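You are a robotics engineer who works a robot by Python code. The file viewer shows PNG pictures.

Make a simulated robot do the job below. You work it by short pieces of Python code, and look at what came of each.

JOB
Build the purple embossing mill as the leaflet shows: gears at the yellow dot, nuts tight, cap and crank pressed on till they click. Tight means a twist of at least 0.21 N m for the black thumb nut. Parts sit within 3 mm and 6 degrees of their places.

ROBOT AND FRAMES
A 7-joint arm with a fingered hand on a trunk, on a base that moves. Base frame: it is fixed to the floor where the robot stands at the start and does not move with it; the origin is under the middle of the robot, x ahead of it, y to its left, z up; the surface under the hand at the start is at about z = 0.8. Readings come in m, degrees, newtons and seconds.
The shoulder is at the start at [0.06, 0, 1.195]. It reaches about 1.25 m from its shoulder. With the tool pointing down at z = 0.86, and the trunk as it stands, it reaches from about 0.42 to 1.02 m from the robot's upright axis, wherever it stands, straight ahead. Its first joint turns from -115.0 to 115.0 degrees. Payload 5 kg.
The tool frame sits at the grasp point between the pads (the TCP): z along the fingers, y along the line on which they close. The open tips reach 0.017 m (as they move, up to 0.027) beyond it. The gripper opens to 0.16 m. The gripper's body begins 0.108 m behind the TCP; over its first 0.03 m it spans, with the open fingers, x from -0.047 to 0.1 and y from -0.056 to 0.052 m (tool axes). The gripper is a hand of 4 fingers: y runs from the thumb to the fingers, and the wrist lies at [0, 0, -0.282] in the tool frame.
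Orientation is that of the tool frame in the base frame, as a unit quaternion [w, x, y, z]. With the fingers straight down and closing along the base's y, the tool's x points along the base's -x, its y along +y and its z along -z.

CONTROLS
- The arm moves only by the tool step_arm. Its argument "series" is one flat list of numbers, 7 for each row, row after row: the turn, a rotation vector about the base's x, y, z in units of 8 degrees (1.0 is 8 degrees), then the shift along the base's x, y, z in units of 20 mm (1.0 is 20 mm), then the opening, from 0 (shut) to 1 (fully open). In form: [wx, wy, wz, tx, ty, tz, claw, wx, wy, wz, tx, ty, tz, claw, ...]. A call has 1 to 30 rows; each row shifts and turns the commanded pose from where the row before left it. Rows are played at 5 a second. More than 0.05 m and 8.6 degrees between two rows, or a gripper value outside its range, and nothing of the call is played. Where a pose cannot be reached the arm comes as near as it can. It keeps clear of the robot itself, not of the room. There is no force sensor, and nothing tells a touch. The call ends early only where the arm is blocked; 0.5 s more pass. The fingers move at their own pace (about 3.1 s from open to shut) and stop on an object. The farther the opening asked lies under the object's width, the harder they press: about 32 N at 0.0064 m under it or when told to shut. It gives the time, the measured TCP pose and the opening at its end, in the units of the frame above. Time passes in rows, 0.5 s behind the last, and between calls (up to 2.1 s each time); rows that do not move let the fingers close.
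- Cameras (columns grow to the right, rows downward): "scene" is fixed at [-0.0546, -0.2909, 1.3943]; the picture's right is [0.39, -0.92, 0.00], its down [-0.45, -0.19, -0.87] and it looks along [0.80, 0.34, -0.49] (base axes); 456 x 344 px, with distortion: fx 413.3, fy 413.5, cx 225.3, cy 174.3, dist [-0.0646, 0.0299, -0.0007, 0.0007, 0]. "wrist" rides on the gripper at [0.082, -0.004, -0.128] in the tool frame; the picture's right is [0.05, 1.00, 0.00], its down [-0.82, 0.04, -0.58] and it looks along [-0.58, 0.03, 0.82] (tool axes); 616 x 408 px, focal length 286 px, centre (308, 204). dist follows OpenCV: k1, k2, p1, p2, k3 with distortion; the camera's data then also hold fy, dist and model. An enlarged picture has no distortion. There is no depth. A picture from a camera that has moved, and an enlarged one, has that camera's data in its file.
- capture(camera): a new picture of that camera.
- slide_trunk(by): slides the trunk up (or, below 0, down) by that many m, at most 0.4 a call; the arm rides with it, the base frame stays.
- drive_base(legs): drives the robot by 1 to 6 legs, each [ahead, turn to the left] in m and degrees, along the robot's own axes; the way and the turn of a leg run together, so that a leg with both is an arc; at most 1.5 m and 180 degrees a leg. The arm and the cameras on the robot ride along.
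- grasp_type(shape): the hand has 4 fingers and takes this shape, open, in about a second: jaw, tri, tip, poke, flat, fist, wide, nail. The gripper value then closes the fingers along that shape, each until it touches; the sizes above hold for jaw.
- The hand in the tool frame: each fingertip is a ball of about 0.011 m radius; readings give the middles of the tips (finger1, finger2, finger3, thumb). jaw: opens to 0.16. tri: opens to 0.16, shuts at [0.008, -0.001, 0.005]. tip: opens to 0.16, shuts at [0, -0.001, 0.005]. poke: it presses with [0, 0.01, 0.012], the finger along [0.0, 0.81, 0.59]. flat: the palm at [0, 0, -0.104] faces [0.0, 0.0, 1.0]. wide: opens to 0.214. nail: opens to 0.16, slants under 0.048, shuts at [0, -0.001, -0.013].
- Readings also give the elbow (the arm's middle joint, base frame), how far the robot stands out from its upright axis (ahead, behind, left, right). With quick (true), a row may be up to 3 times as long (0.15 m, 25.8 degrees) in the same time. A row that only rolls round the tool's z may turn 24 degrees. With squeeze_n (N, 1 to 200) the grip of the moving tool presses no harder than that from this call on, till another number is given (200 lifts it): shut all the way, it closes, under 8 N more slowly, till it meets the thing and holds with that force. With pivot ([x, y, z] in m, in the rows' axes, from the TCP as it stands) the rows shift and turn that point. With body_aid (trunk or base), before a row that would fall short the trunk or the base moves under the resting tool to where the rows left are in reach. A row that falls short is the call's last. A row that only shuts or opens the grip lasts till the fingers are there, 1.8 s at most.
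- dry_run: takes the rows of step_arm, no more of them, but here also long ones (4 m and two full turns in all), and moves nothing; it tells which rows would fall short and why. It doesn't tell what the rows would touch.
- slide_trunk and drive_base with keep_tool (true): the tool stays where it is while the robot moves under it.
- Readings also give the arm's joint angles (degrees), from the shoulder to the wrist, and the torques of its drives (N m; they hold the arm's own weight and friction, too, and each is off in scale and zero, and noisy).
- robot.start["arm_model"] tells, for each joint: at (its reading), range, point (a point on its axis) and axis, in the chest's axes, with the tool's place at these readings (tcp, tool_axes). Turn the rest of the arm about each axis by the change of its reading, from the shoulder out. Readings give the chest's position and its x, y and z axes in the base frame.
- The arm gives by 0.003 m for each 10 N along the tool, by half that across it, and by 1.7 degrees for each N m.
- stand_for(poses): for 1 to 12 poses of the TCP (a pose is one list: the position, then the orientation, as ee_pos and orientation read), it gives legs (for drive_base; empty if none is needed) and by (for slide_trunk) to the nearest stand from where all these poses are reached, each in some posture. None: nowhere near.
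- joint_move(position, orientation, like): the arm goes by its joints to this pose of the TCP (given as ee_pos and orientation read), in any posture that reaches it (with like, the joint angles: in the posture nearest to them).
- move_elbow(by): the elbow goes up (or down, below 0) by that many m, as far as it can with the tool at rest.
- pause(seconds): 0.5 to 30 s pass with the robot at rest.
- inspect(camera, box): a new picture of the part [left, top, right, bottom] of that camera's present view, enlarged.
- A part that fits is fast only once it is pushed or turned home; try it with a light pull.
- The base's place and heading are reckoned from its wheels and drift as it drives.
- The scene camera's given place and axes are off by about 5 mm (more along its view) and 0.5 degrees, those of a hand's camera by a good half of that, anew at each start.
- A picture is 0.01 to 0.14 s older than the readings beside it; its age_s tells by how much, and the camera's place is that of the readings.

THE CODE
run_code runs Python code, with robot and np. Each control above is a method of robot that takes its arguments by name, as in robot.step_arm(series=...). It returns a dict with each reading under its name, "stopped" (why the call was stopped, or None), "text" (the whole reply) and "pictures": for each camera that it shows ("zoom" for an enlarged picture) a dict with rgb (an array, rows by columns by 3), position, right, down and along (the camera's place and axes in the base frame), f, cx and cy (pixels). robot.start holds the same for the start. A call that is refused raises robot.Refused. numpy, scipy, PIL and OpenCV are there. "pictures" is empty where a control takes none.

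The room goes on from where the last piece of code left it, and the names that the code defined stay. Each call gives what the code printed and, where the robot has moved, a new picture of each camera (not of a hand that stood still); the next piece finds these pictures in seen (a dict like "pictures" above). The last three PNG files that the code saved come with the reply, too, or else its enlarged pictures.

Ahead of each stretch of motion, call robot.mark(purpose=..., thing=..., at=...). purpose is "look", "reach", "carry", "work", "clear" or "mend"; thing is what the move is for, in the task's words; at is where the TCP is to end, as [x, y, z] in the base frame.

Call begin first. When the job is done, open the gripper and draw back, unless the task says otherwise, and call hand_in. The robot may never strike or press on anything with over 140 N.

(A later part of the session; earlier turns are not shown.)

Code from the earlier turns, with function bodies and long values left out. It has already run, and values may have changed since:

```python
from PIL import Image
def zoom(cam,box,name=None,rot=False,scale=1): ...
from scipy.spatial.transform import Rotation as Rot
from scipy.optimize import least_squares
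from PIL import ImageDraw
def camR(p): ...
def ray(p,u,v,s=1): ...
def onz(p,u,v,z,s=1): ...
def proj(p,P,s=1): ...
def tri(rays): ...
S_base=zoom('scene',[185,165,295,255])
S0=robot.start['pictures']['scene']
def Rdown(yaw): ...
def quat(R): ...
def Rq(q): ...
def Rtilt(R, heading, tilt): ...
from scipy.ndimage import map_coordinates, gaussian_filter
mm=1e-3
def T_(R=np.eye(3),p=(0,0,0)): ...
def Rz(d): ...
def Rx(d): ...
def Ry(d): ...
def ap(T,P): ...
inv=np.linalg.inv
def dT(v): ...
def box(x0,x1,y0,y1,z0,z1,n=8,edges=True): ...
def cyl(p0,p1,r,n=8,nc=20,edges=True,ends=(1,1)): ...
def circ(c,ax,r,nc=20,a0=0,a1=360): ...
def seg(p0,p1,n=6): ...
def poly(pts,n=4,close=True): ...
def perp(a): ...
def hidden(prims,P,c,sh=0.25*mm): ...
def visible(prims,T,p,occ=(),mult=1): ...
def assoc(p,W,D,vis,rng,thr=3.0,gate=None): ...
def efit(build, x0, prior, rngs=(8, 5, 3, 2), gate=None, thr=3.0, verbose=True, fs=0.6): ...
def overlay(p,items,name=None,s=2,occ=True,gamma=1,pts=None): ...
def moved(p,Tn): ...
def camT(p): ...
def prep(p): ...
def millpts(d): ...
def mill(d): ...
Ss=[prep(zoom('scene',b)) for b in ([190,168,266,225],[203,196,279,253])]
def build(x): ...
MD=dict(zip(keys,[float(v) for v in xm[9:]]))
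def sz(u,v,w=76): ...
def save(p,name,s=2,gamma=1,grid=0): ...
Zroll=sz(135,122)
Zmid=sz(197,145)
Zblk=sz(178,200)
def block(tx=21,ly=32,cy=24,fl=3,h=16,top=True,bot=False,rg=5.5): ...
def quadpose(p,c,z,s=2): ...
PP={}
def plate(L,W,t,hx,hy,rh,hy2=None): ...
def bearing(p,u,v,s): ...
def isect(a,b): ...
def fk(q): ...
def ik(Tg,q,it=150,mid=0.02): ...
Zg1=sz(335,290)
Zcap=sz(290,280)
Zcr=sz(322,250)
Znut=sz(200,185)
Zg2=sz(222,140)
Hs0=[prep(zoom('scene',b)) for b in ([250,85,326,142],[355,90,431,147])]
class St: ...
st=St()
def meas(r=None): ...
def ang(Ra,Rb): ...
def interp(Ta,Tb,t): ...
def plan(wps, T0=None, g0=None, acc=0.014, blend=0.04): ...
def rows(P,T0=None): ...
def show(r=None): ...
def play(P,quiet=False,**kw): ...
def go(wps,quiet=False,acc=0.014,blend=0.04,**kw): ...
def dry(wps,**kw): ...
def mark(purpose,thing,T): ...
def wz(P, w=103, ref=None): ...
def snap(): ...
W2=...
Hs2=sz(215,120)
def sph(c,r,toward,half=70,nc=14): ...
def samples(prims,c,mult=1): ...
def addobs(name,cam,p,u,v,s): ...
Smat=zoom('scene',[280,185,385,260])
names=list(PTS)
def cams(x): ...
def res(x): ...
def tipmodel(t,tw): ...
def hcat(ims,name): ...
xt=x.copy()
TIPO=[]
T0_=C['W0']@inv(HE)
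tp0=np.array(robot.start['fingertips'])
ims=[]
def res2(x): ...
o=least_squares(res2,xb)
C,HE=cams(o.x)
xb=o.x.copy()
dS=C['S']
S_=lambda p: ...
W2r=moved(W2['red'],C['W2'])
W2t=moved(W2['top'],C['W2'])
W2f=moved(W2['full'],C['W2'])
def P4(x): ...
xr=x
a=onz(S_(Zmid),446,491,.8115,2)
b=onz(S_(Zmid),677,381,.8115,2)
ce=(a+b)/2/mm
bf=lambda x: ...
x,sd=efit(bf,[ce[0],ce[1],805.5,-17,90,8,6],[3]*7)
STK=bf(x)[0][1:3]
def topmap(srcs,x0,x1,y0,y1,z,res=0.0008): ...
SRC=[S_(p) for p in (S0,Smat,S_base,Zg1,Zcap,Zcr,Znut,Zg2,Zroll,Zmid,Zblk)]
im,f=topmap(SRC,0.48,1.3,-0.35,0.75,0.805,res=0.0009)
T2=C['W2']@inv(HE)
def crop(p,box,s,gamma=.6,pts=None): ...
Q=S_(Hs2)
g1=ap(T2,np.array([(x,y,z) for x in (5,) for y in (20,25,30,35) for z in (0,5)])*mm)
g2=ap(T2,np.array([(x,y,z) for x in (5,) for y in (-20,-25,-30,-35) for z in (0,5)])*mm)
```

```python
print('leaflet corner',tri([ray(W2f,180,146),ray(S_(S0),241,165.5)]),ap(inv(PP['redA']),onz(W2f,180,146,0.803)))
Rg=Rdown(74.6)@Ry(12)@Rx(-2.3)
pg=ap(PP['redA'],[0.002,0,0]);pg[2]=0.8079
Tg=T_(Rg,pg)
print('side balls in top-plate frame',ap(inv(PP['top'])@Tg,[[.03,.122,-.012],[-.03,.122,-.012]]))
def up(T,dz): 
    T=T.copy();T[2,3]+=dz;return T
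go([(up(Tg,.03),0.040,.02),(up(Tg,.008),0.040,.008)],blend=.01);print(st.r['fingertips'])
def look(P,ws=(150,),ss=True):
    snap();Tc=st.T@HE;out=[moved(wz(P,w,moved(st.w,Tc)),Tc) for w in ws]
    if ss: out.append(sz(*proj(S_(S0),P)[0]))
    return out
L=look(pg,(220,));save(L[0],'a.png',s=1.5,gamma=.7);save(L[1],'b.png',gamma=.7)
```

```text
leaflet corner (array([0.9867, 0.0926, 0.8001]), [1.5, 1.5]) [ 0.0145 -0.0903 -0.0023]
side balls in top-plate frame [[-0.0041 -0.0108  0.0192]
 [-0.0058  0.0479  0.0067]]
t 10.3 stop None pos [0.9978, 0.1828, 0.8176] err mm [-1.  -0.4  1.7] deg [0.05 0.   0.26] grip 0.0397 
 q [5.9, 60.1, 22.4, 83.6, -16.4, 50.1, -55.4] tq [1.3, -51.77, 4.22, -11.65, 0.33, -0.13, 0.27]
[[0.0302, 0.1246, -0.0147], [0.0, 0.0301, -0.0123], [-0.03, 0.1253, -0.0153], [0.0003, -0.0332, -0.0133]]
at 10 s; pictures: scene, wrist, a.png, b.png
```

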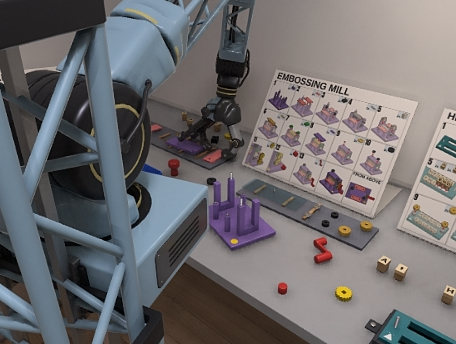

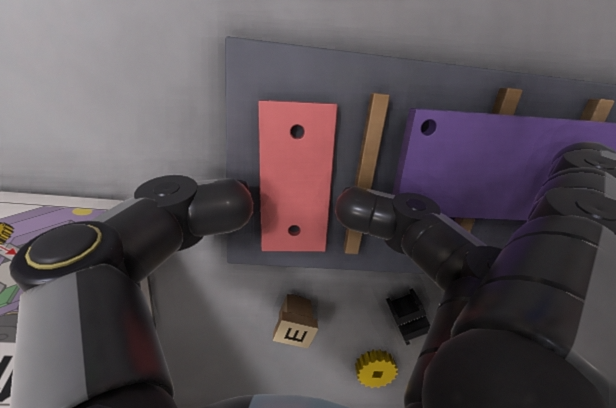

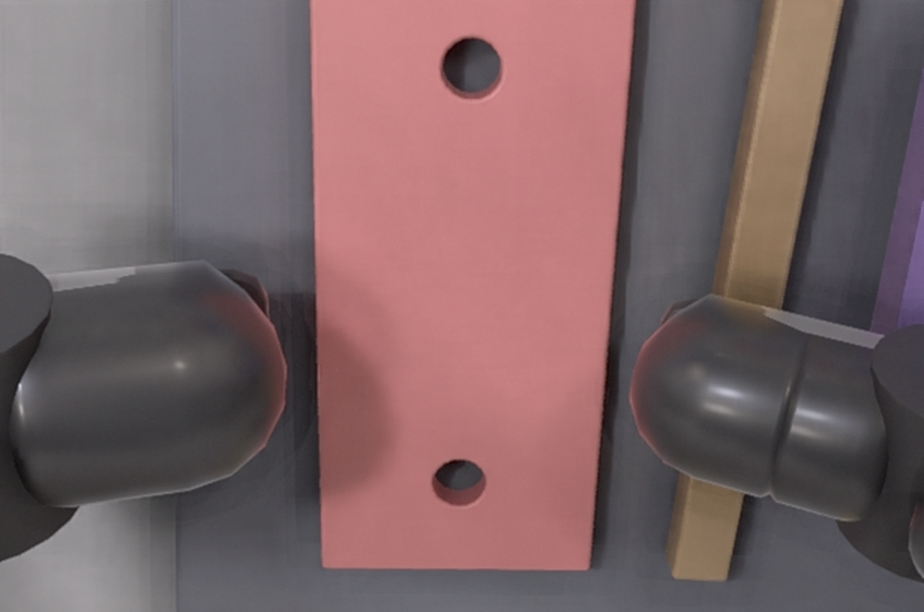

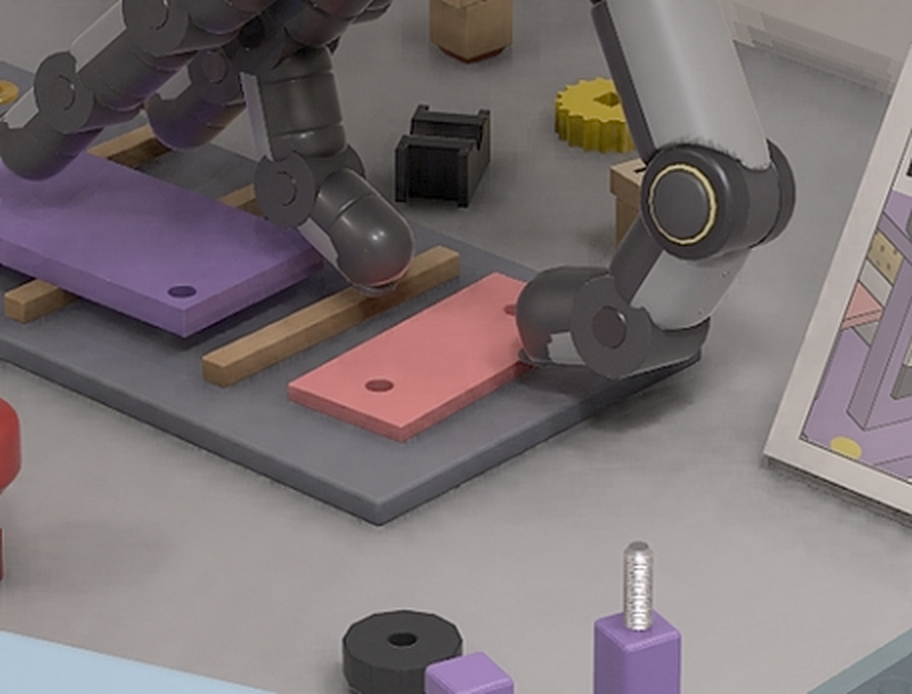

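```python
def fitpose(pics,pr,T0,prior=(3,3,3,3,3,3),occ=(),rngs=(10,6,3,2),gate=None,thr=3.0,verbose=True):
    bf=lambda x:[(p,pr,T0@dT(x),occ) for p in pics]
    x,sd=efit(bf,np.zeros(6),prior,rngs=rngs,gate=gate,thr=thr,verbose=verbose)
    if verbose: print(' d',x.round(2),'sd',sd.round(2))
    return T0@dT(x)
def desc(T): return 'p %s rpy %s'%((T[:3,3]*1000).round(2),Rot.from_matrix(T[:3,:3]).as_euler('xyz',degrees=True).round(2))
RED=plate(84.1,37.9,4.5,28.05,0,3.55)
Tr=fitpose([L[0]],RED,PP['redA'],(3,3,3,.3,.3,2));print(desc(Tr),desc(PP['redA']))
Rg=Rdown(74.6)@Ry(12)@Rx(-1.2)
pg=ap(Tr,[0.002,0.0005,0]);pg[2]=Tr[2,3]+0.0022-0.0012
Tg=T_(Rg,pg);print(desc(Tg))
go([(Tg,0.040,.004)])
L=look(pg,(220,));Tr2=fitpose([L[0]],RED,PP['redA'],(3,3,3,.3,.3,2));print(desc(Tr2));print(st.r['fingertips'])
save(L[1],'b.png',gamma=.7)
```

```text
n [76] med|r| 0.19 inl 0.93
 d [-0.87  0.07  0.16 -0.01  0.14 -0.03] sd [0.1  0.04 0.23 0.27 0.21 0.07]
p [996.04 183.99 805.43] rpy [ -0.01   0.14 -15.47] p [996.86 183.69 805.27] rpy [  0.     0.   -15.44]
p [998.11 183.94 806.43] rpy [178.8 -12.  164.6]
t 11.3 stop None pos [1.0001, 0.1859, 0.8112] err mm [2.  2.  4.8] deg [ 0.48 -0.44 -0.02] grip 0.0406 
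 q [5.0, 60.7, 21.8, 83.0, -16.8, 49.9, -54.8] tq [2.0, -45.62, 2.88, -9.24, -0.2, -0.58, 0.1]
n [21] med|r| 0.44 inl 0.76
 d [ 0.7  -0.05 -3.59 -0.01 -0.01  0.13] sd [0.22 0.08 0.55 0.3  0.29 0.15]
p [997.53 183.45 801.67] rpy [ -0.01  -0.01 -15.32]
[[0.0302, 0.1246, -0.0147], [-0.0002, 0.0287, -0.0138], [-0.03, 0.1253, -0.0153], [0.0003, -0.0332, -0.0133]]
at 11 s; pictures: scene, wrist, b.png
```

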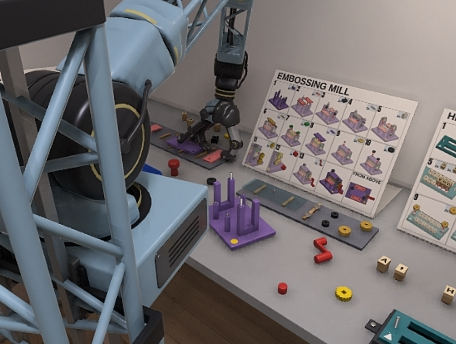

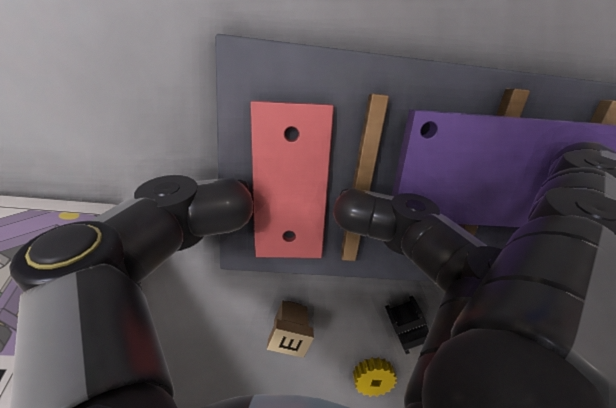

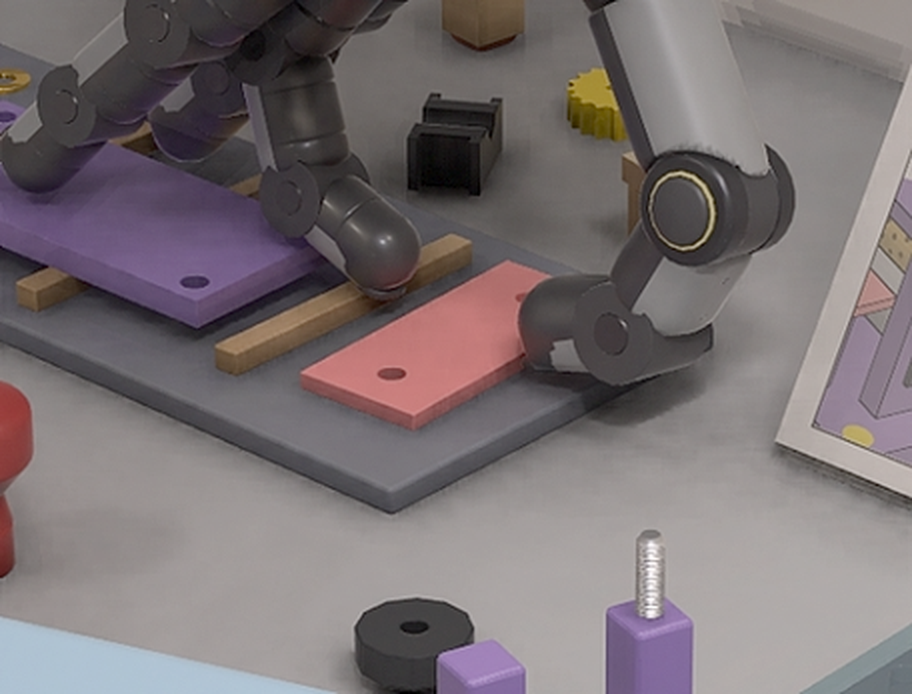

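```python
def relfit(p,pr,Tobj,Tcmd,prior=(4,4,4,1,1,1),occ=(),rngs=(24,14,8,4,2),gate=None,thr=3.0):
    # true tool pose from a wrist picture of an object of known pose
    ps=p if isinstance(p,list) else [p]
    bf=lambda x:[(moved(q,Tcmd@dT(x)@HE),pr,Tobj,occ) for q in ps]
    x,sd=efit(bf,np.zeros(6),prior,rngs=rngs,gate=gate,thr=thr);print(' tool dev',x.round(2),'sd',sd.round(2));return Tcmd@dT(x)
isred=lambda c:(c[:,0]>1.35*c[:,1])&(c[:,0]>1.35*c[:,2])&(c[:,0]>35)
Lw=prep(zoom('wrist',[170,85,450,270]))
Tt=relfit(Lw,RED,PP['redA'],st.T,gate=isred);print(desc(Tt),'|',desc(st.T))
tp=np.array(st.r['fingertips']);print(ap(inv(PP['redA'])@Tt,tp)*1000)
overlay(moved(Lw,Tt@HE),[(RED,PP['redA']),STK],'a.png',s=1.5,gamma=.7)
crop(L[1],(140,100,340,220),5).save('b.png')
```

```text
n [123] med|r| 0.30 inl 0.84
 tool dev [-0.62  2.28 -3.4  -0.28 -0.02  0.12] sd [0.07 0.04 0.21 0.61 0.32 0.17]
p [999.97 185.71 809.67] rpy [178.54 -11.98 164.48] | p [998.11 183.94 806.43] rpy [178.8 -12.  164.6]
[[-23.2089 126.9986  28.1486]
 [  5.7058  31.1133  18.5705]
 [ 35.8088 127.6033  16.2562]
 [  4.7023 -30.7526  16.6443]]
at 11 s; pictures: a.png, b.png
```

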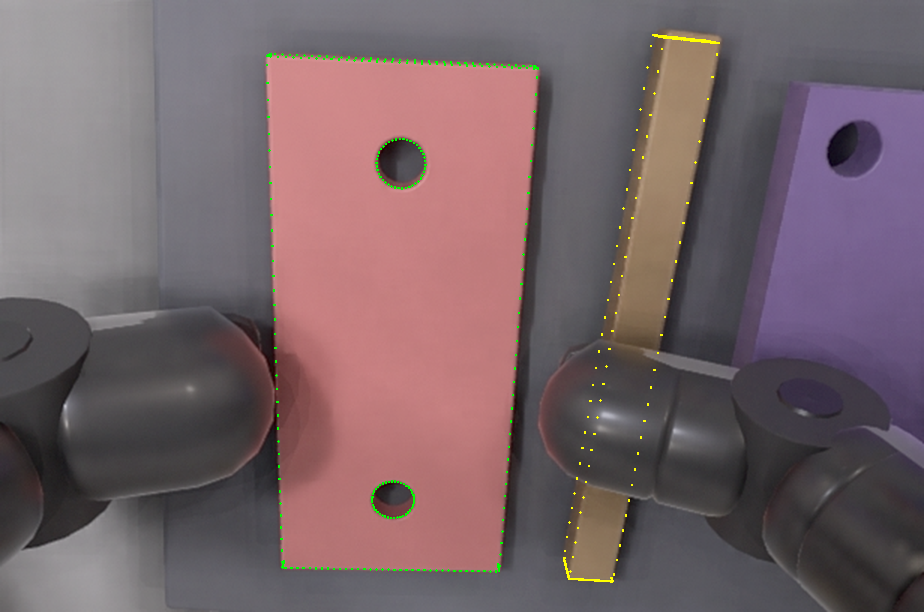

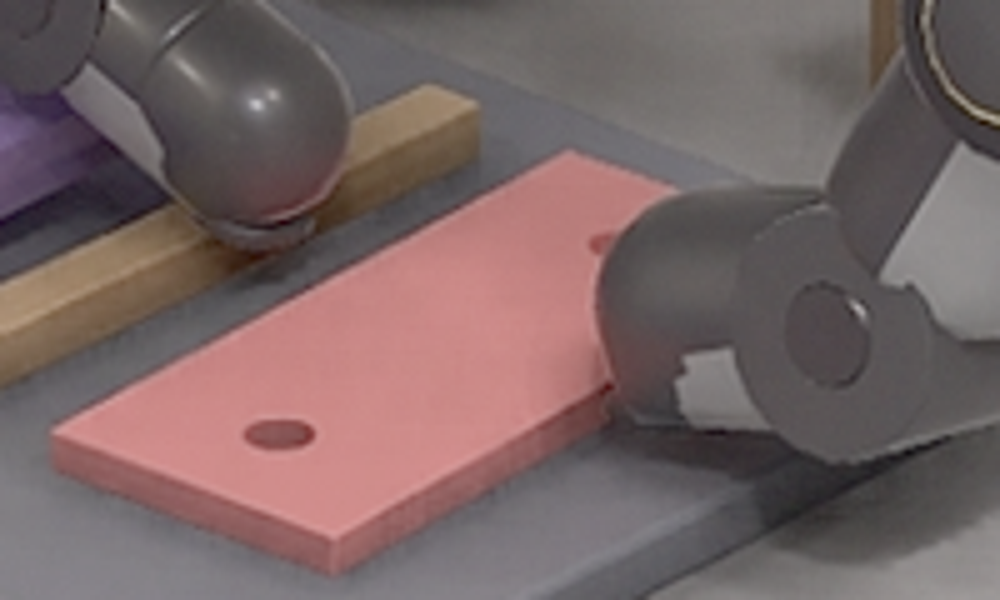

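```python
def sh(T,d):
    T=T.copy();T[:3,3]+=np.array(d);return T
ey=PP['redA'][:3,1]
Tg2=sh(Tg,-ey*0.0035+[0,0,0.0003])
go([(Tg2,0.036,.003)],quiet=True)
def grip(g,n=None,rowsn=2,T=None):
    P=[(st.T if T is None else T,g)]*rowsn
    r=play(P,quiet=True,**({} if n is None else dict(squeeze_n=n)));show();print(' tips',r['fingertips'][1],r['fingertips'][3]);return r
grip(0,10)
Lw=prep(zoom('wrist',[170,85,450,270]));Ls=sz(*proj(S_(S0),pg)[0])
save(Lw,'a.png',s=1.5,gamma=.7);crop(Ls,(140,100,340,220),5).save('b.png')
```

```text
t 13.7 stop None pos [0.9974, 0.1815, 0.8096] err mm [0.2 0.9 2.9] deg [ 0.17 -0.17  0.02] grip 0.012 
 q [5.1, 60.6, 21.6, 83.3, -16.9, 49.8, -54.8] tq [0.8, -46.48, 3.44, -9.98, 0.0, -0.06, 0.37]
 tips [-0.0007, 0.0101, -0.0131] [-0.0009, -0.025, -0.0132]
at 14 s; pictures: scene, wrist, a.png, b.png
```

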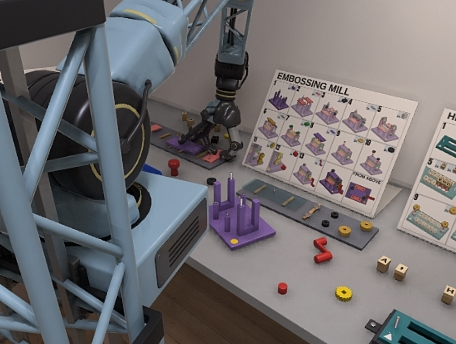

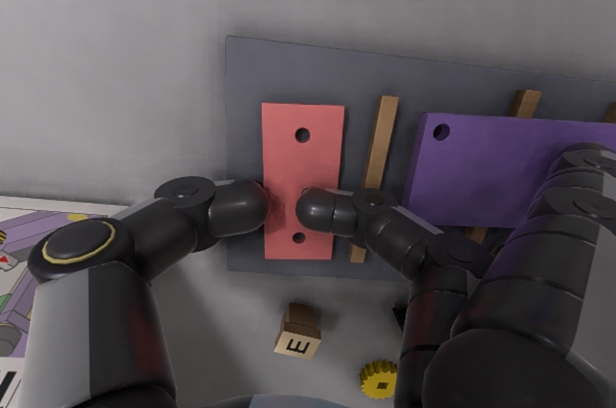

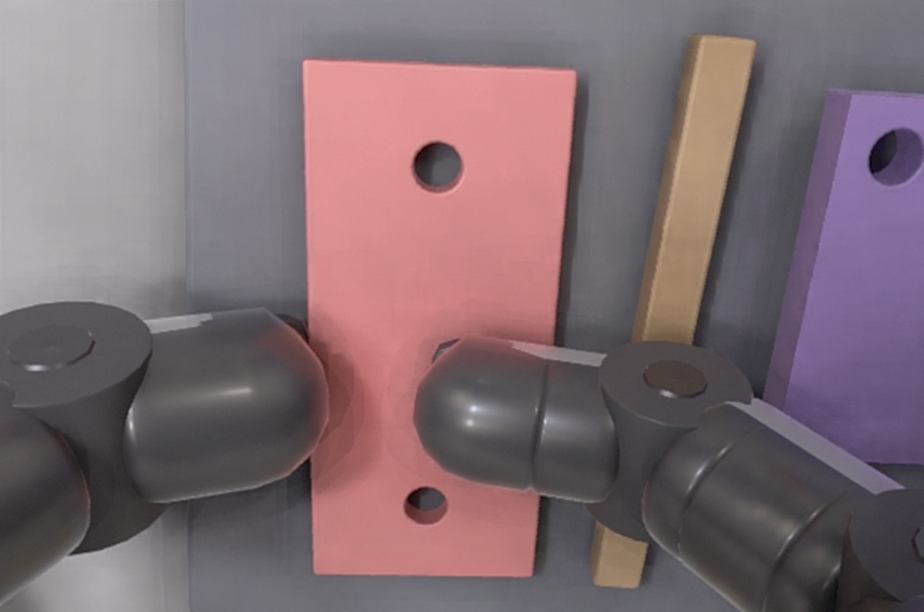

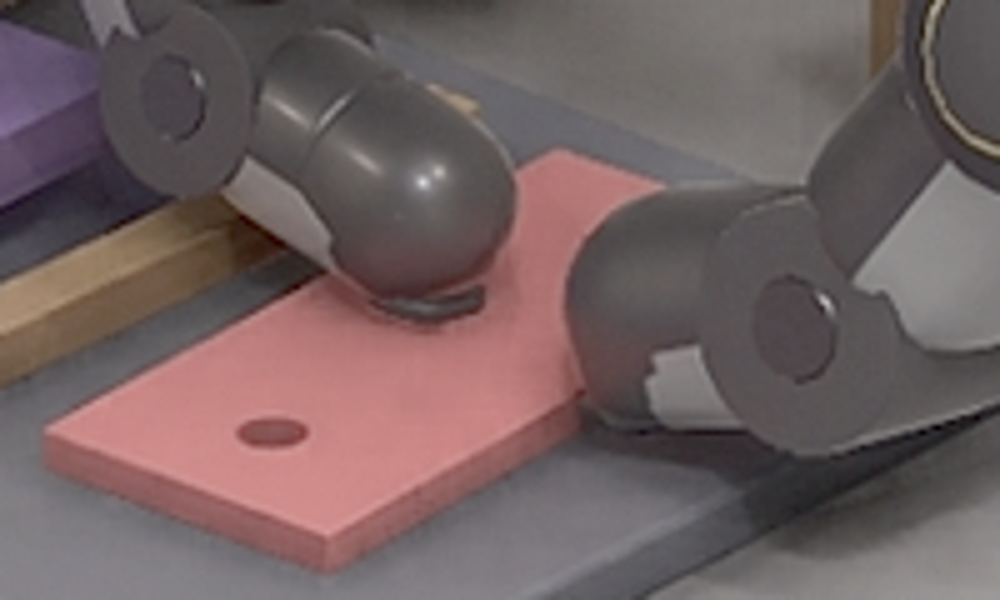

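```python
TOP=plate(126.4,54.1,7.9,55.25,-19.15,3.7)
Lw2=prep(zoom('wrist',[340,80,616,263]))
def relfit2(pairs,Tcmd,prior=(4,4,4,1,1,1),rngs=(20,12,6,3,2),gate=None,thr=3.0):
    bf=lambda x:[(moved(q,Tcmd@dT(x)@HE),pr,T,()) for q,pr,T in pairs]
    x,sd=efit(bf,np.zeros(6),prior,rngs=rngs,gate=gate,thr=thr);print(' tool dev',x.round(2),'sd',sd.round(2));return Tcmd@dT(x)
Tr3=fitpose([Ls],RED,PP['redA'],(3,3,.1,.1,.1,3),gate=isred);print(desc(Tr3))
Tt=relfit2([(Lw,RED,Tr3),(Lw2,TOP,PP['top'])],st.T);print(desc(Tt),'|',desc(st.T))
tp=np.array(st.r['fingertips']);print(ap(inv(Tr3)@Tt,tp)*1000)
La=sz(192,140);Lb=sz(232,150)
hcat([crop(La,(60,60,260,260),3.5,gamma=.55),crop(Lb,(150,90,350,290),3.5,gamma=.55)],'a.png')
```

```text
n [90] med|r| 0.18 inl 0.97
 d [-0.19  0.44 -0.   -0.01 -0.02  0.12] sd [0.22 0.23 0.1  0.1  0.09 0.31]
p [996.8  184.17 805.26] rpy [ -0.01  -0.02 -15.32]
n [118, 70] med|r| 0.34 inl 0.80
 tool dev [-0.6   0.73 -1.66  0.48 -0.3   0.62] sd [0.05 0.04 0.12 0.18 0.17 0.07]
p [998.26 180.99 808.24] rpy [179.41 -11.71 163.96] | p [997.17 180.56 806.73] rpy [178.8 -12.  164.6]
[[-22.5073 122.1673  25.7972]
 [  5.7478   7.2409  15.7616]
 [ 36.2448 120.2565  11.7483]
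 [  5.4538 -27.8572  15.4606]]
at 14 s; pictures: a.png
```

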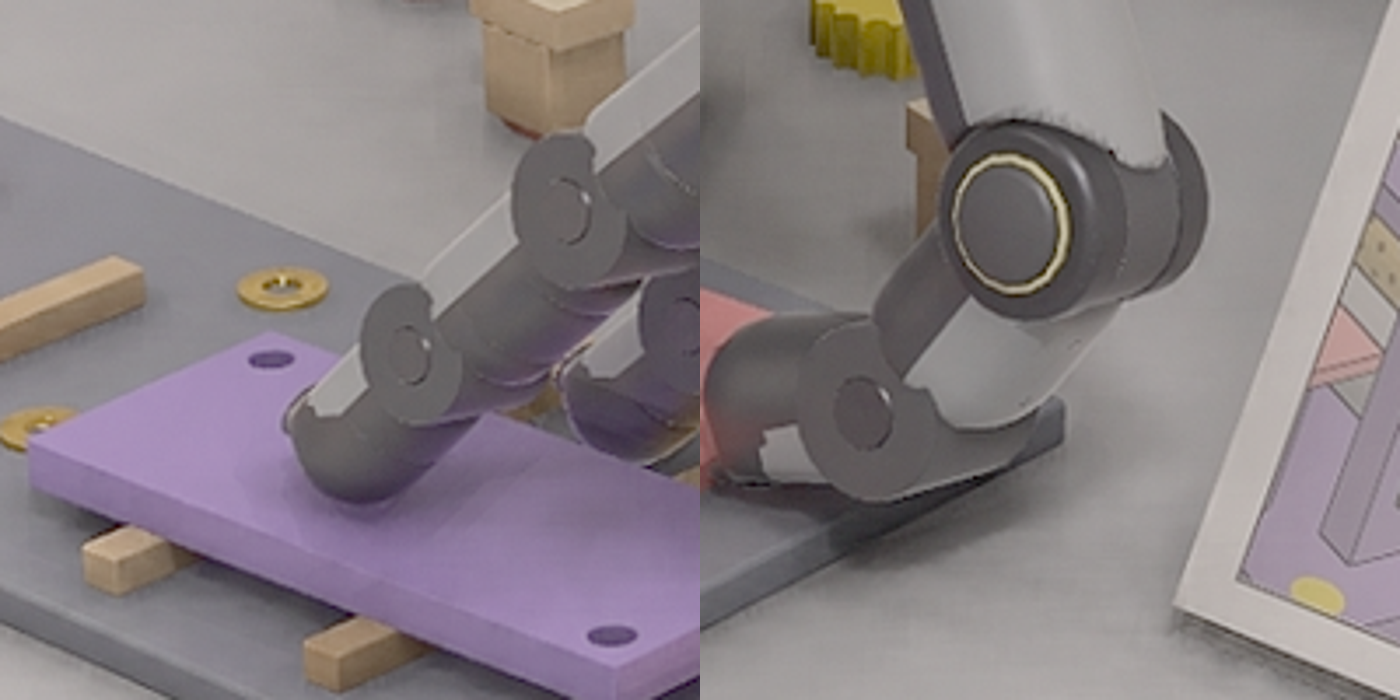

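```python
mark('mend','red plate',pg)
PP['redA']=Tr3
Rg=Rdown(74.6)@Ry(11)@Rx(-1.2)
p1=ap(Tr3,[-0.001,-0.0055,0]);p1[2]=0.8079;Tg=T_(Rg,p1)
go([(up(st.T,.007),0.012,.005),(up(Tg,.006),0.044,.004),(up(Tg,.003),0.044,.003)],blend=.002)
Lw=prep(zoom('wrist',[170,85,450,270]));Ls=sz(*proj(S_(S0),pg)[0]);Lw2=prep(zoom('wrist',[340,80,616,263]))
Tr3=fitpose([Ls],RED,PP['redA'],(3,3,.1,.1,.1,3),gate=isred);print(desc(Tr3))
Tt=relfit2([(Lw,RED,Tr3),(Lw2,TOP,PP['top'])],st.T);print(desc(Tt),'|',desc(st.T))
tp=np.array(st.r['fingertips']);print(ap(inv(Tr3)@Tt,tp)*1000)
save(Lw,'a.png',s=1.5,gamma=.7);crop(Ls,(140,100,340,220),5).save('b.png')
```

```text
t 15.0 stop None pos [0.9949, 0.1798, 0.8122] err mm [0.5 0.7 1.3] deg [ 0.21  0.02 -0.09] grip 0.0288 
 q [5.1, 59.8, 21.4, 84.5, -17.2, 48.9, -54.5] tq [1.25, -51.32, 3.79, -10.69, 0.4, -0.23, 0.1]
n [69] med|r| 0.50 inl 0.83
 d [-0.17  0.19  0.   -0.01  0.01 -2.66] sd [0.24 0.26 0.1  0.1  0.09 0.39]
p [996.68 184.39 805.26] rpy [ -0.02  -0.   -17.99]
n [53, 57] med|r| 0.57 inl 0.72
 tool dev [ 0.16 -3.82 -3.95 -1.71  3.38  0.42] sd [0.11 0.12 0.37 0.59 0.3  0.17]
p [993.9  175.21 814.73] rpy [177.16 -14.4  164.29] | p [994.38 179.13 810.9 ] rpy [178.8 -11.  164.6]
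[[-28.7063 113.1149  38.2334]
 [  2.9488  15.8886  22.5209]
 [ 29.1966 115.2337  23.0378]
 [  3.6447 -38.674   20.3994]]
at 15 s; pictures: scene, wrist, a.png, b.png
```

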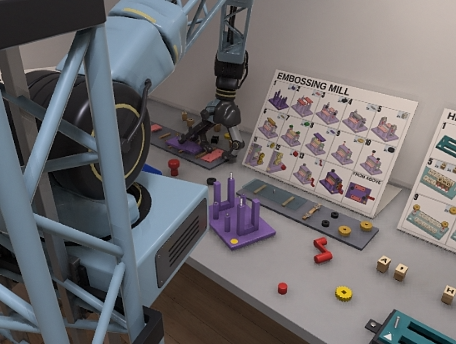

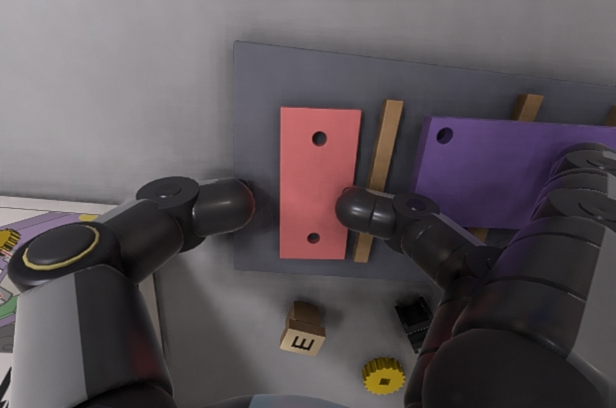

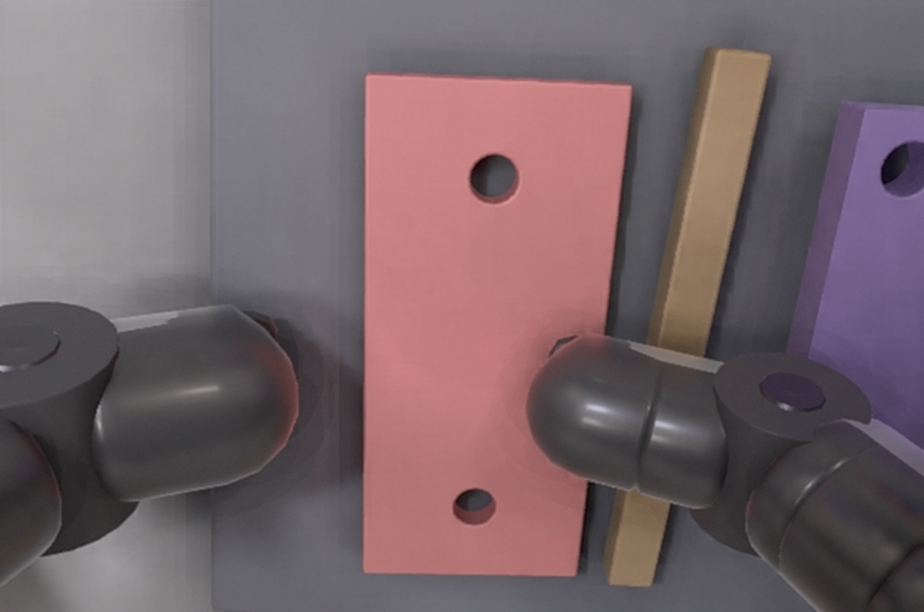

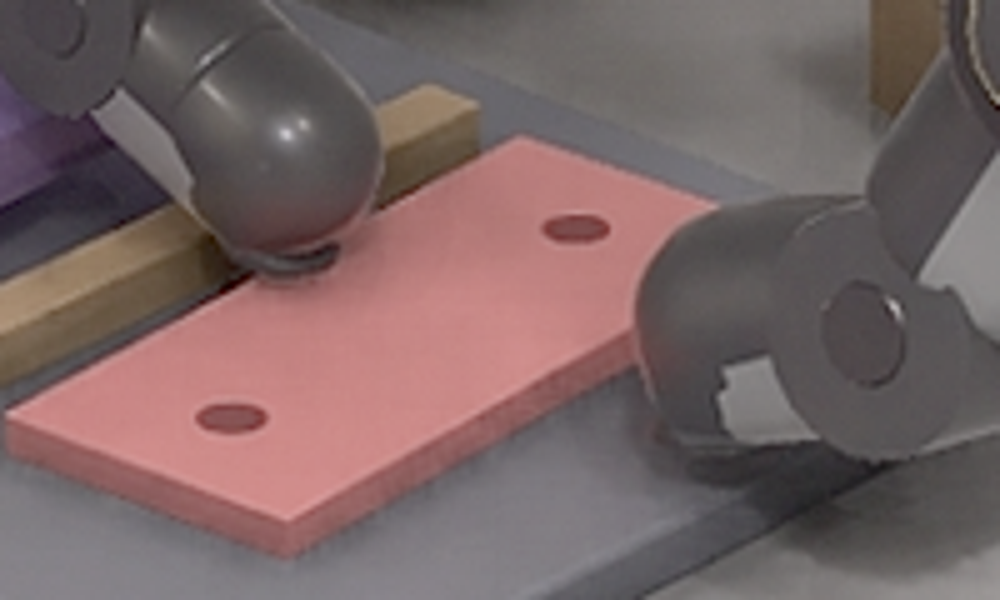

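```python
Lw=prep(zoom('wrist',[170,85,450,270]));Ls=sz(*proj(S_(S0),pg)[0]);Lw2=prep(zoom('wrist',[340,80,616,263]))
F0=PP['redA'].copy()
Tr3=fitpose([Ls],RED,F0@dT([0,7,0,0,0,-2]),(3,3,.1,.1,.1,3),gate=isred,rngs=(14,8,4,2));print(desc(Tr3),desc(inv(F0)@Tr3))
Tt=relfit2([(Lw,RED,Tr3),(Lw2,TOP,PP['top']),(Lw,)+STK],st.T,rngs=(12,6,3,2));print(desc(Tt),'|',desc(st.T))
tp=np.array(st.r['fingertips']);print(ap(inv(F0)@Tt,tp)*1000)
overlay(moved(Lw,Tt@HE),[(RED,Tr3),STK,(TOP,PP['top'])],'a.png',s=1.5,gamma=.7)
```

```text
n [114] med|r| 0.17 inl 0.97
 d [ 0.04 -1.56 -0.01 -0.01 -0.03  2.06] sd [0.2  0.19 0.1  0.1  0.08 0.25]
p [998.22 189.42 805.26] rpy [ -0.02  -0.05 -15.26] p [-0.02  5.44 -0.01] rpy [-0.01 -0.03  0.06]
n [128, 62, 58] med|r| 0.49 inl 0.73
 tool dev [-1.97  0.07  0.36 -0.25 -0.16  0.11] sd [0.06 0.04 0.14 0.19 0.13 0.08]
p [996.2  178.71 810.17] rpy [178.57 -10.84 164.48] | p [994.38 179.13 810.9 ] rpy [178.8 -11.  164.6]
[[-25.0263 118.9259  29.1325]
 [  3.7823  20.2454  17.552 ]
 [ 33.7425 118.5361  17.5472]
 [  2.5127 -34.3409  16.6666]]
at 15 s; pictures: a.png
```

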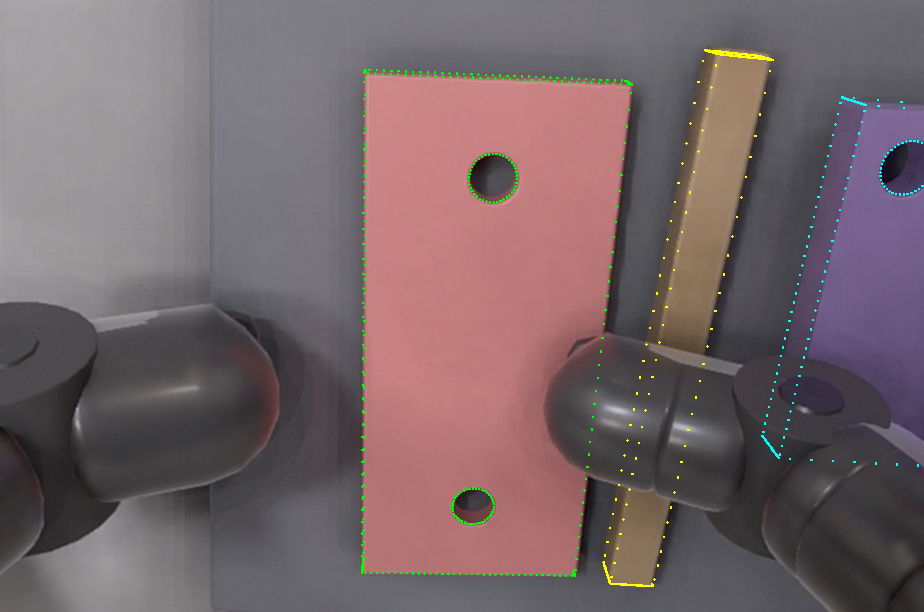

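```python
ey=F0[:3,1]
Ta=sh(st.T,-ey*0.002+[0,0,-0.003]);Tb=sh(Ta,-ey*0.015)
go([(Ta,0.044,.003),(Tb,0.044,.004)],blend=.001)
Lw=prep(zoom('wrist',[170,85,450,270]));Ls=sz(*proj(S_(S0),pg)[0]);Lw2=prep(zoom('wrist',[340,80,616,263]))
save(Lw,'a.png',s=1.2,gamma=.7);crop(Ls,(140,100,340,220),4).save('b.png');print(st.r['fingertips'])
```

```text
t 16.7 stop None pos [0.9911, 0.1637, 0.8123] err mm [1.2 1.  4.4] deg [ 0.44 -0.01 -0.  ] grip 0.0431 
 q [6.5, 59.3, 21.4, 85.9, -17.3, 47.9, -55.5] tq [1.82, -45.99, 1.84, -8.82, -0.16, 0.12, 0.09]
[[0.0304, 0.1247, -0.0157], [-0.0003, 0.0333, -0.0117], [-0.0295, 0.1245, -0.0154], [-0.0003, -0.0351, -0.0137]]
at 17 s; pictures: scene, wrist, a.png, b.png
```

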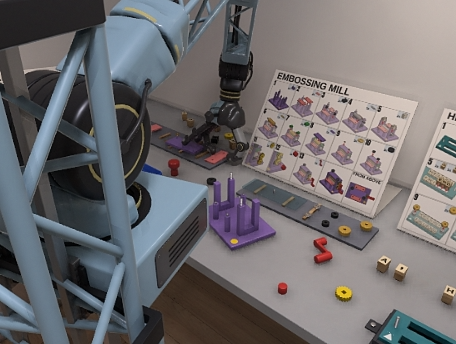

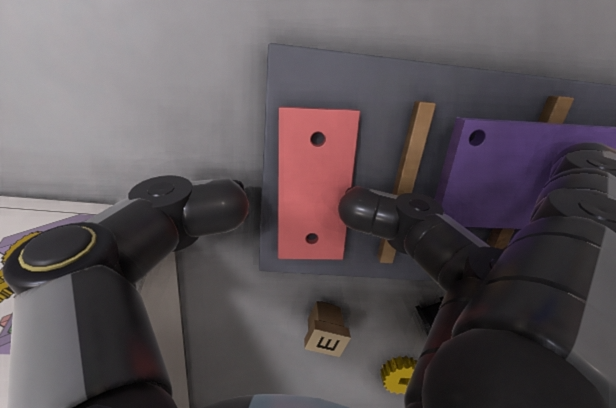

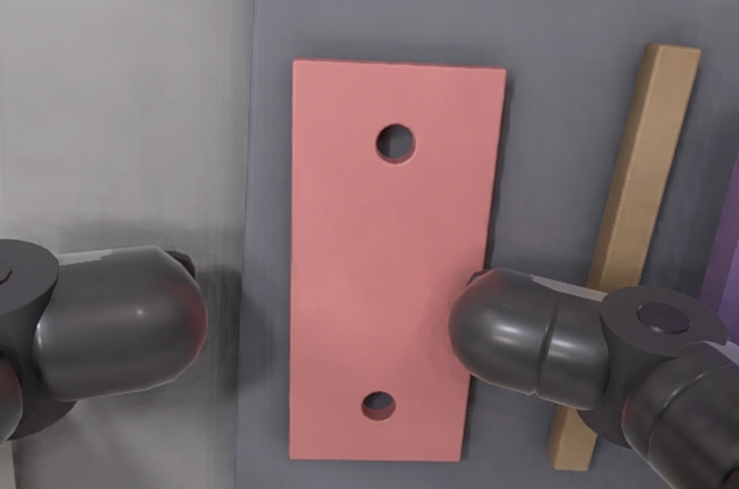

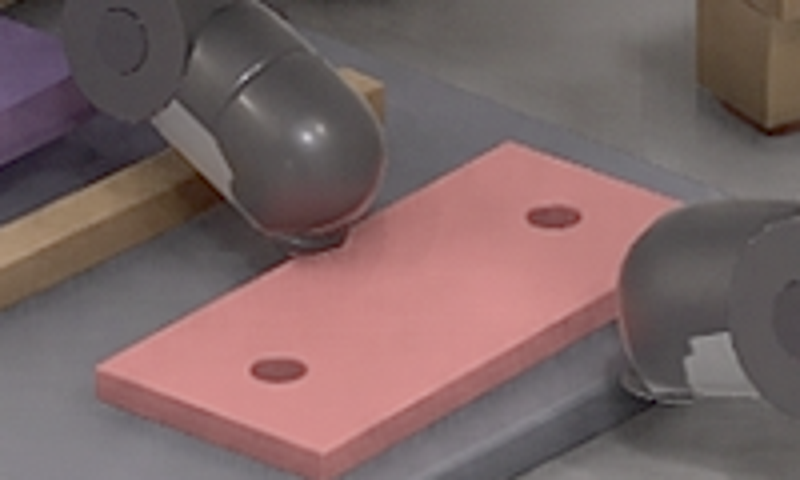

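```python
Tr3=fitpose([Ls],RED,F0@dT([0,-10,0,0,0,0]),(3,3,.1,.1,.1,3),gate=isred,rngs=(14,8,4,2));print(desc(Tr3),desc(inv(F0)@Tr3))
PP['redA']=Tr3
mark('reach','red plate',ap(Tr3,[0,0,.002]))
p1=ap(Tr3,[0.0,0.0005,0]);p1[2]=0.8068;Tg=T_(Rdown(74.7)@Ry(11)@Rx(-1.2),p1)
go([(up(st.T,.007),0.044,.005),(up(Tg,.008),0.040,.005),(Tg,0.040,.004)],blend=.002)
Lw=prep(zoom('wrist',[170,85,450,270]));Ls=sz(*proj(S_(S0),p1)[0]);Lw2=prep(zoom('wrist',[340,80,616,263]))
Tt=relfit2([(Lw,RED,Tr3),(Lw2,TOP,PP['top']),(Lw,)+STK],st.T,rngs=(12,6,3,2));print(desc(Tt),'|',desc(st.T))
tp=np.array(st.r['fingertips']);print(ap(inv(Tr3)@Tt,tp)*1000)
save(Lw,'a.png',s=1.2,gamma=.7);crop(Ls,(130,110,330,230),4).save('b.png')
```

```text
n [115] med|r| 0.18 inl 0.96
 d [-0.19 -0.33 -0.   -0.02 -0.03 -0.16] sd [0.2  0.18 0.1  0.1  0.08 0.26]
p [993.89 174.26 805.26] rpy [ -0.03  -0.05 -15.48] p [ -0.19 -10.33  -0.  ] rpy [-0.02 -0.03 -0.16]
t 18.4 stop None pos [0.9945, 0.1751, 0.8089] err mm [0.5 0.4 2.1] deg [ 0.23  0.13 -0.08] grip 0.0402 
 q [5.4, 60.0, 21.3, 84.6, -17.2, 48.5, -54.8] tq [1.7, -49.11, 3.63, -11.33, 0.31, -0.33, 0.16]
n [102, 59, 77] med|r| 0.45 inl 0.74
 tool dev [-1.97  1.49  0.2   0.7  -1.01  0.61] sd [0.06 0.04 0.12 0.18 0.13 0.07]
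p [996.25 175.68 806.26] rpy [179.61 -10.   164.06] | p [994.02 174.74 806.8 ] rpy [178.8 -11.  164.7]
[[-24.1435 126.7978  22.6433]
 [  3.9106  31.8984  13.2939]
 [ 34.7825 126.1294  11.8998]
 [  3.9961 -31.1221  15.4711]]
at 18 s; pictures: scene, wrist, a.png, b.png
```

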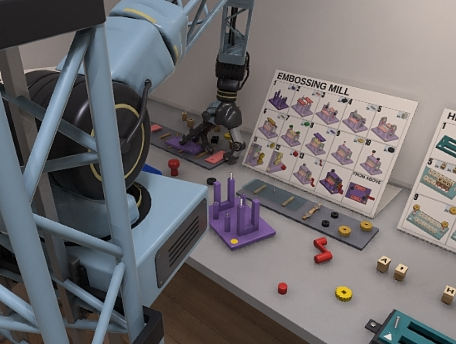

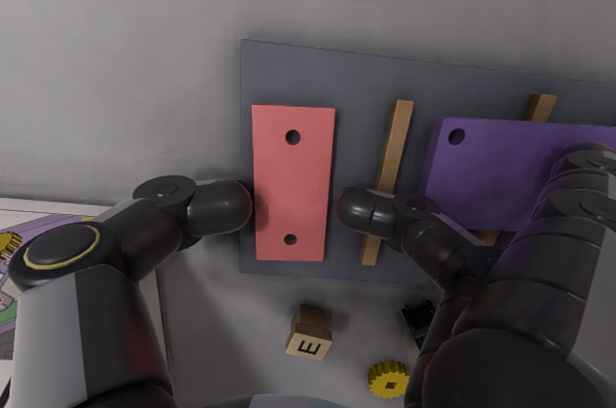

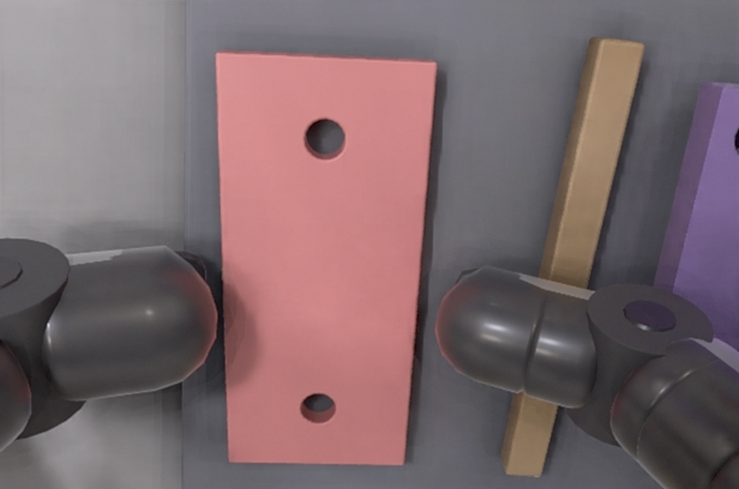

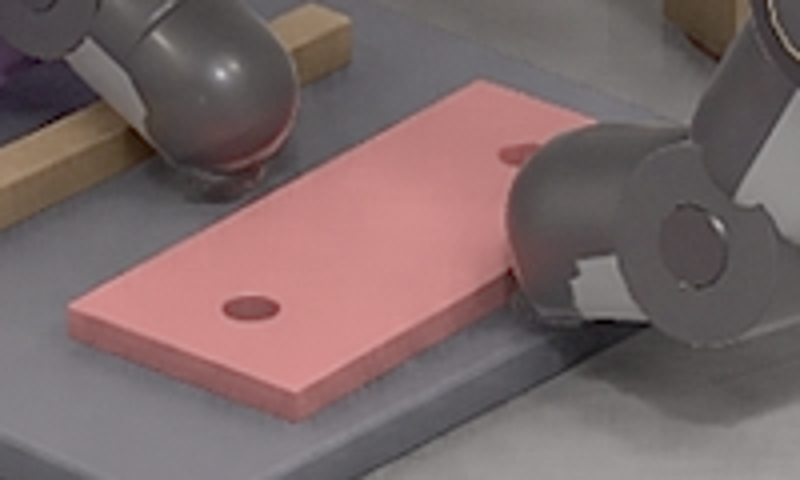

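```python
grip(0,10)
if st.r['grip_width']>0.024:
    mark('carry','red plate',[0.73,-0.038,0.86])
    go([(up(st.T,.025),0,.008)])
Lw=prep(zoom('wrist',[170,85,450,270]));Ls=sz(*proj(S_(S0),st.T[:3,3])[0])
save(Lw,'a.png',s=1.2,gamma=.7);crop(Ls,(130,110,330,230),4).save('b.png');print(st.r['fingertips'])
```

```text
t 19.9 stop None pos [0.9952, 0.1776, 0.8093] err mm [1.2 2.9 2.5] deg [ 0.78 -0.17 -0.03] grip 0.0286 
 q [5.7, 60.0, 21.7, 84.7, -16.9, 48.3, -55.2] tq [4.4, -47.76, 0.45, -8.03, -0.59, 0.8, 0.21]
 tips [0.0001, 0.0233, -0.0115] [-0.0005, -0.0295, -0.0139]
t 21.2 stop None pos [0.9955, 0.175, 0.8346] err mm [1.5 0.3 2.8] deg [ 0.09  0.04 -0.18] grip 0.0276 
 q [5.7, 57.9, 21.7, 85.3, -16.7, 50.0, -54.8] tq [0.75, -50.27, 3.68, -12.31, 0.54, 0.03, 0.08]
[[0.0299, 0.097, 0.0027], [0.0004, 0.0236, -0.0104], [-0.0305, 0.0987, 0.0031], [-0.0001, -0.0292, -0.0133]]
at 21 s; pictures: scene, wrist, a.png, b.png
```

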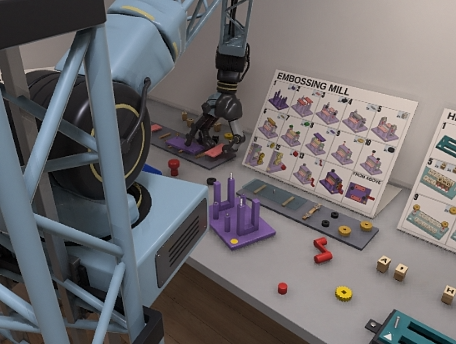

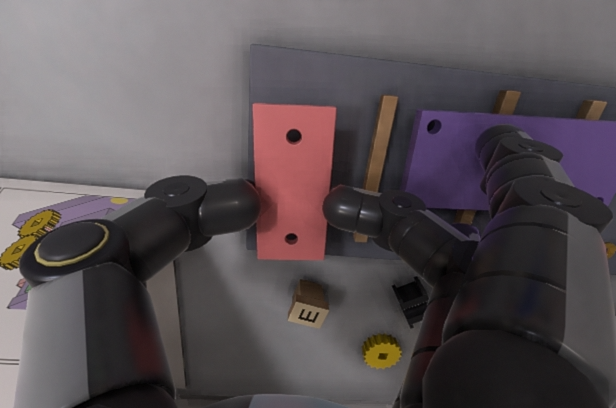

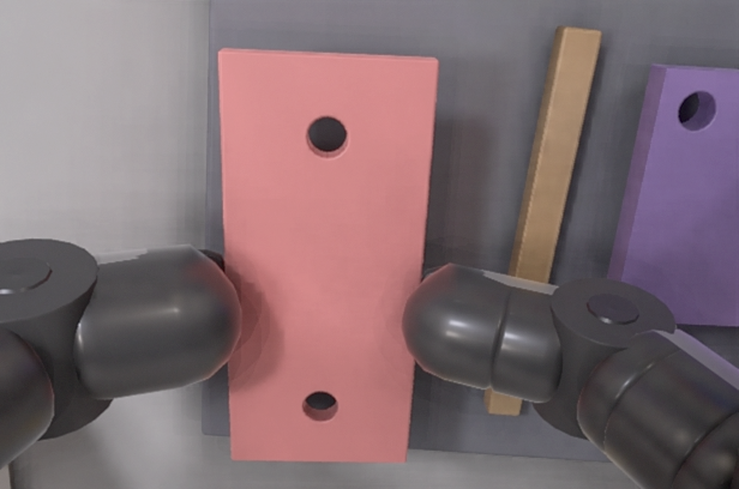

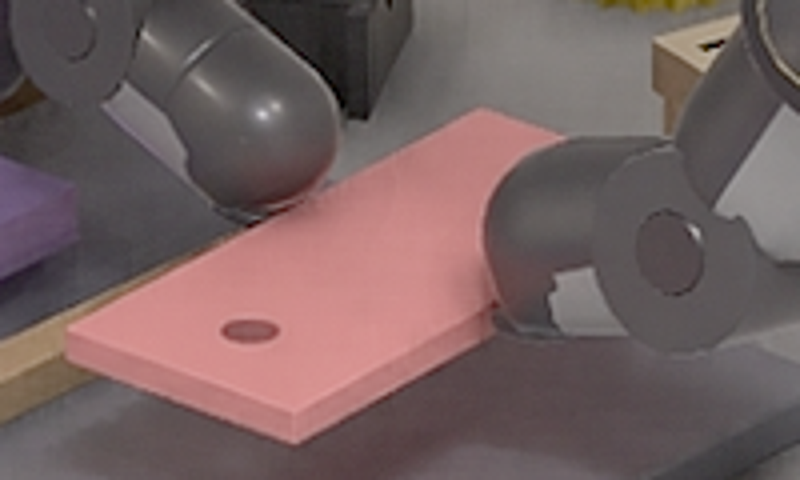

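```python
MD={k:v*0.991 for k,v in MD.items()};MILL=mill(MD)
ispurple=lambda c:(c[:,2]>1.2*c[:,1])&(c[:,0]>1.03*c[:,1])&(c[:,2]>30)
TM=fitpose([S_(p) for p in Ss],MILL,T_(Rz(-127.7),[.7015,-.0015,.8125]),(5,5,5,.1,.1,1),rngs=(14,8,4,2));print('mill',desc(TM))
def inhand(pics,pr,H0,prior=(3,3,3,5,5,5),**kw):
    return fitpose([moved(p,HE) for p in pics],pr,H0,prior,**kw)
H=inhand([Lw],RED,inv(Tg)@Tr3,gate=isred,rngs=(16,8,4,2));print('in hand',desc(H))
Tp=TM@T_(np.eye(3),[0,-MD['py']*mm,MD['hq']*mm])   # plate's seat
cands=[Tp@T_(Rz(a))@inv(H) for a in (0,180)]
for c in cands: print(desc(c),np.degrees(np.arctan2(c[1,1],c[0,1])))
overlay(S_(Ss[0]),[(MILL,TM)],'a.png',s=1.5)
```

```text
n [375, 397] med|r| 0.41 inl 0.84
 d [-4.66  3.38 -3.72  0.05 -0.01  0.17] sd [0.32 0.19 0.25 0.04 0.03 0.03]
mill p [707.02   0.12 808.78] rpy [   0.05   -0.01 -127.53]
n [117] med|r| 0.36 inl 0.85
 d [-1.83 -1.12 -1.03  0.04 -0.35  0.46] sd [0.06 0.06 0.25 0.77 0.36 0.09]
in hand p [ 1.31 -1.67  2.84] rpy [178.74  11.39 179.47]
p [676.88  20.93 853.17] rpy [178.77 -11.39  52.2 ] -38.04697211800458
p [676.61  25.84 853.17] rpy [ 178.87  -11.4  -127.82] 141.95279953647534
at 21 s; pictures: a.png
```

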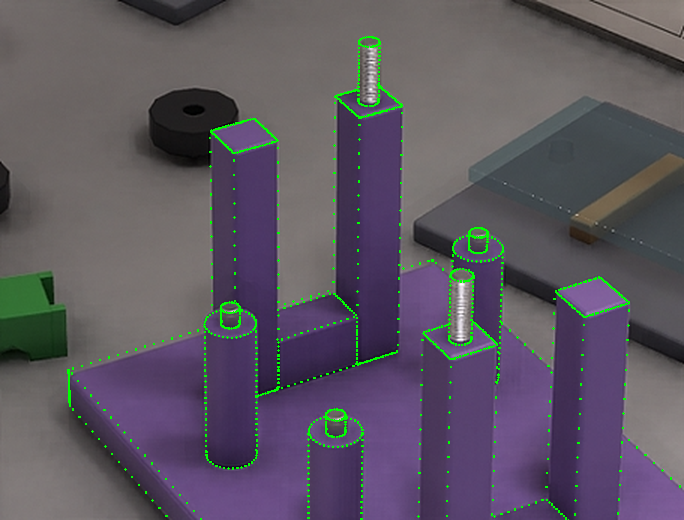

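```python
Tt=cands[1];Ym=TM[:3,1];Xm=TM[:3,0]
Th=sh(Tt,-Ym*0.012+[0,0,0.022])
wp=[(sh(st.T,[-.02,0,.07]),0,.03),(T_(interp(st.T,Th,.55)[:3,:3],[.83,.12,.965]),0,.046),(up(Th,.085),0,.046),(Th,0,.02)]
dry(wp);go(wp,blend=.06);print(st.r['fingertips'])
```

```text
16 rows: every row is in reach
fingertips at the last pose, as now bent (base frame): [[0.573, 0.07, 0.881], [0.65, 0.05, 0.887], [0.607, 0.117, 0.869], [0.692, 0.018, 0.888]]
t 24.8 stop None pos [0.6673, 0.0329, 0.8769] err mm [ 0.2 -0.2  1.7] deg [ 0.11 -0.01 -0.07] grip 0.0276 
 q [18.3, 33.8, 24.7, 139.3, -51.1, 27.6, -89.4] tq [0.87, -31.63, 1.97, -4.89, 0.13, 0.07, 0.07]
[[0.0307, 0.0945, 0.0049], [0.0004, 0.0236, -0.0104], [-0.0306, 0.0946, 0.0039], [-0.0001, -0.0292, -0.0133]]
at 25 s; pictures: scene, wrist
```

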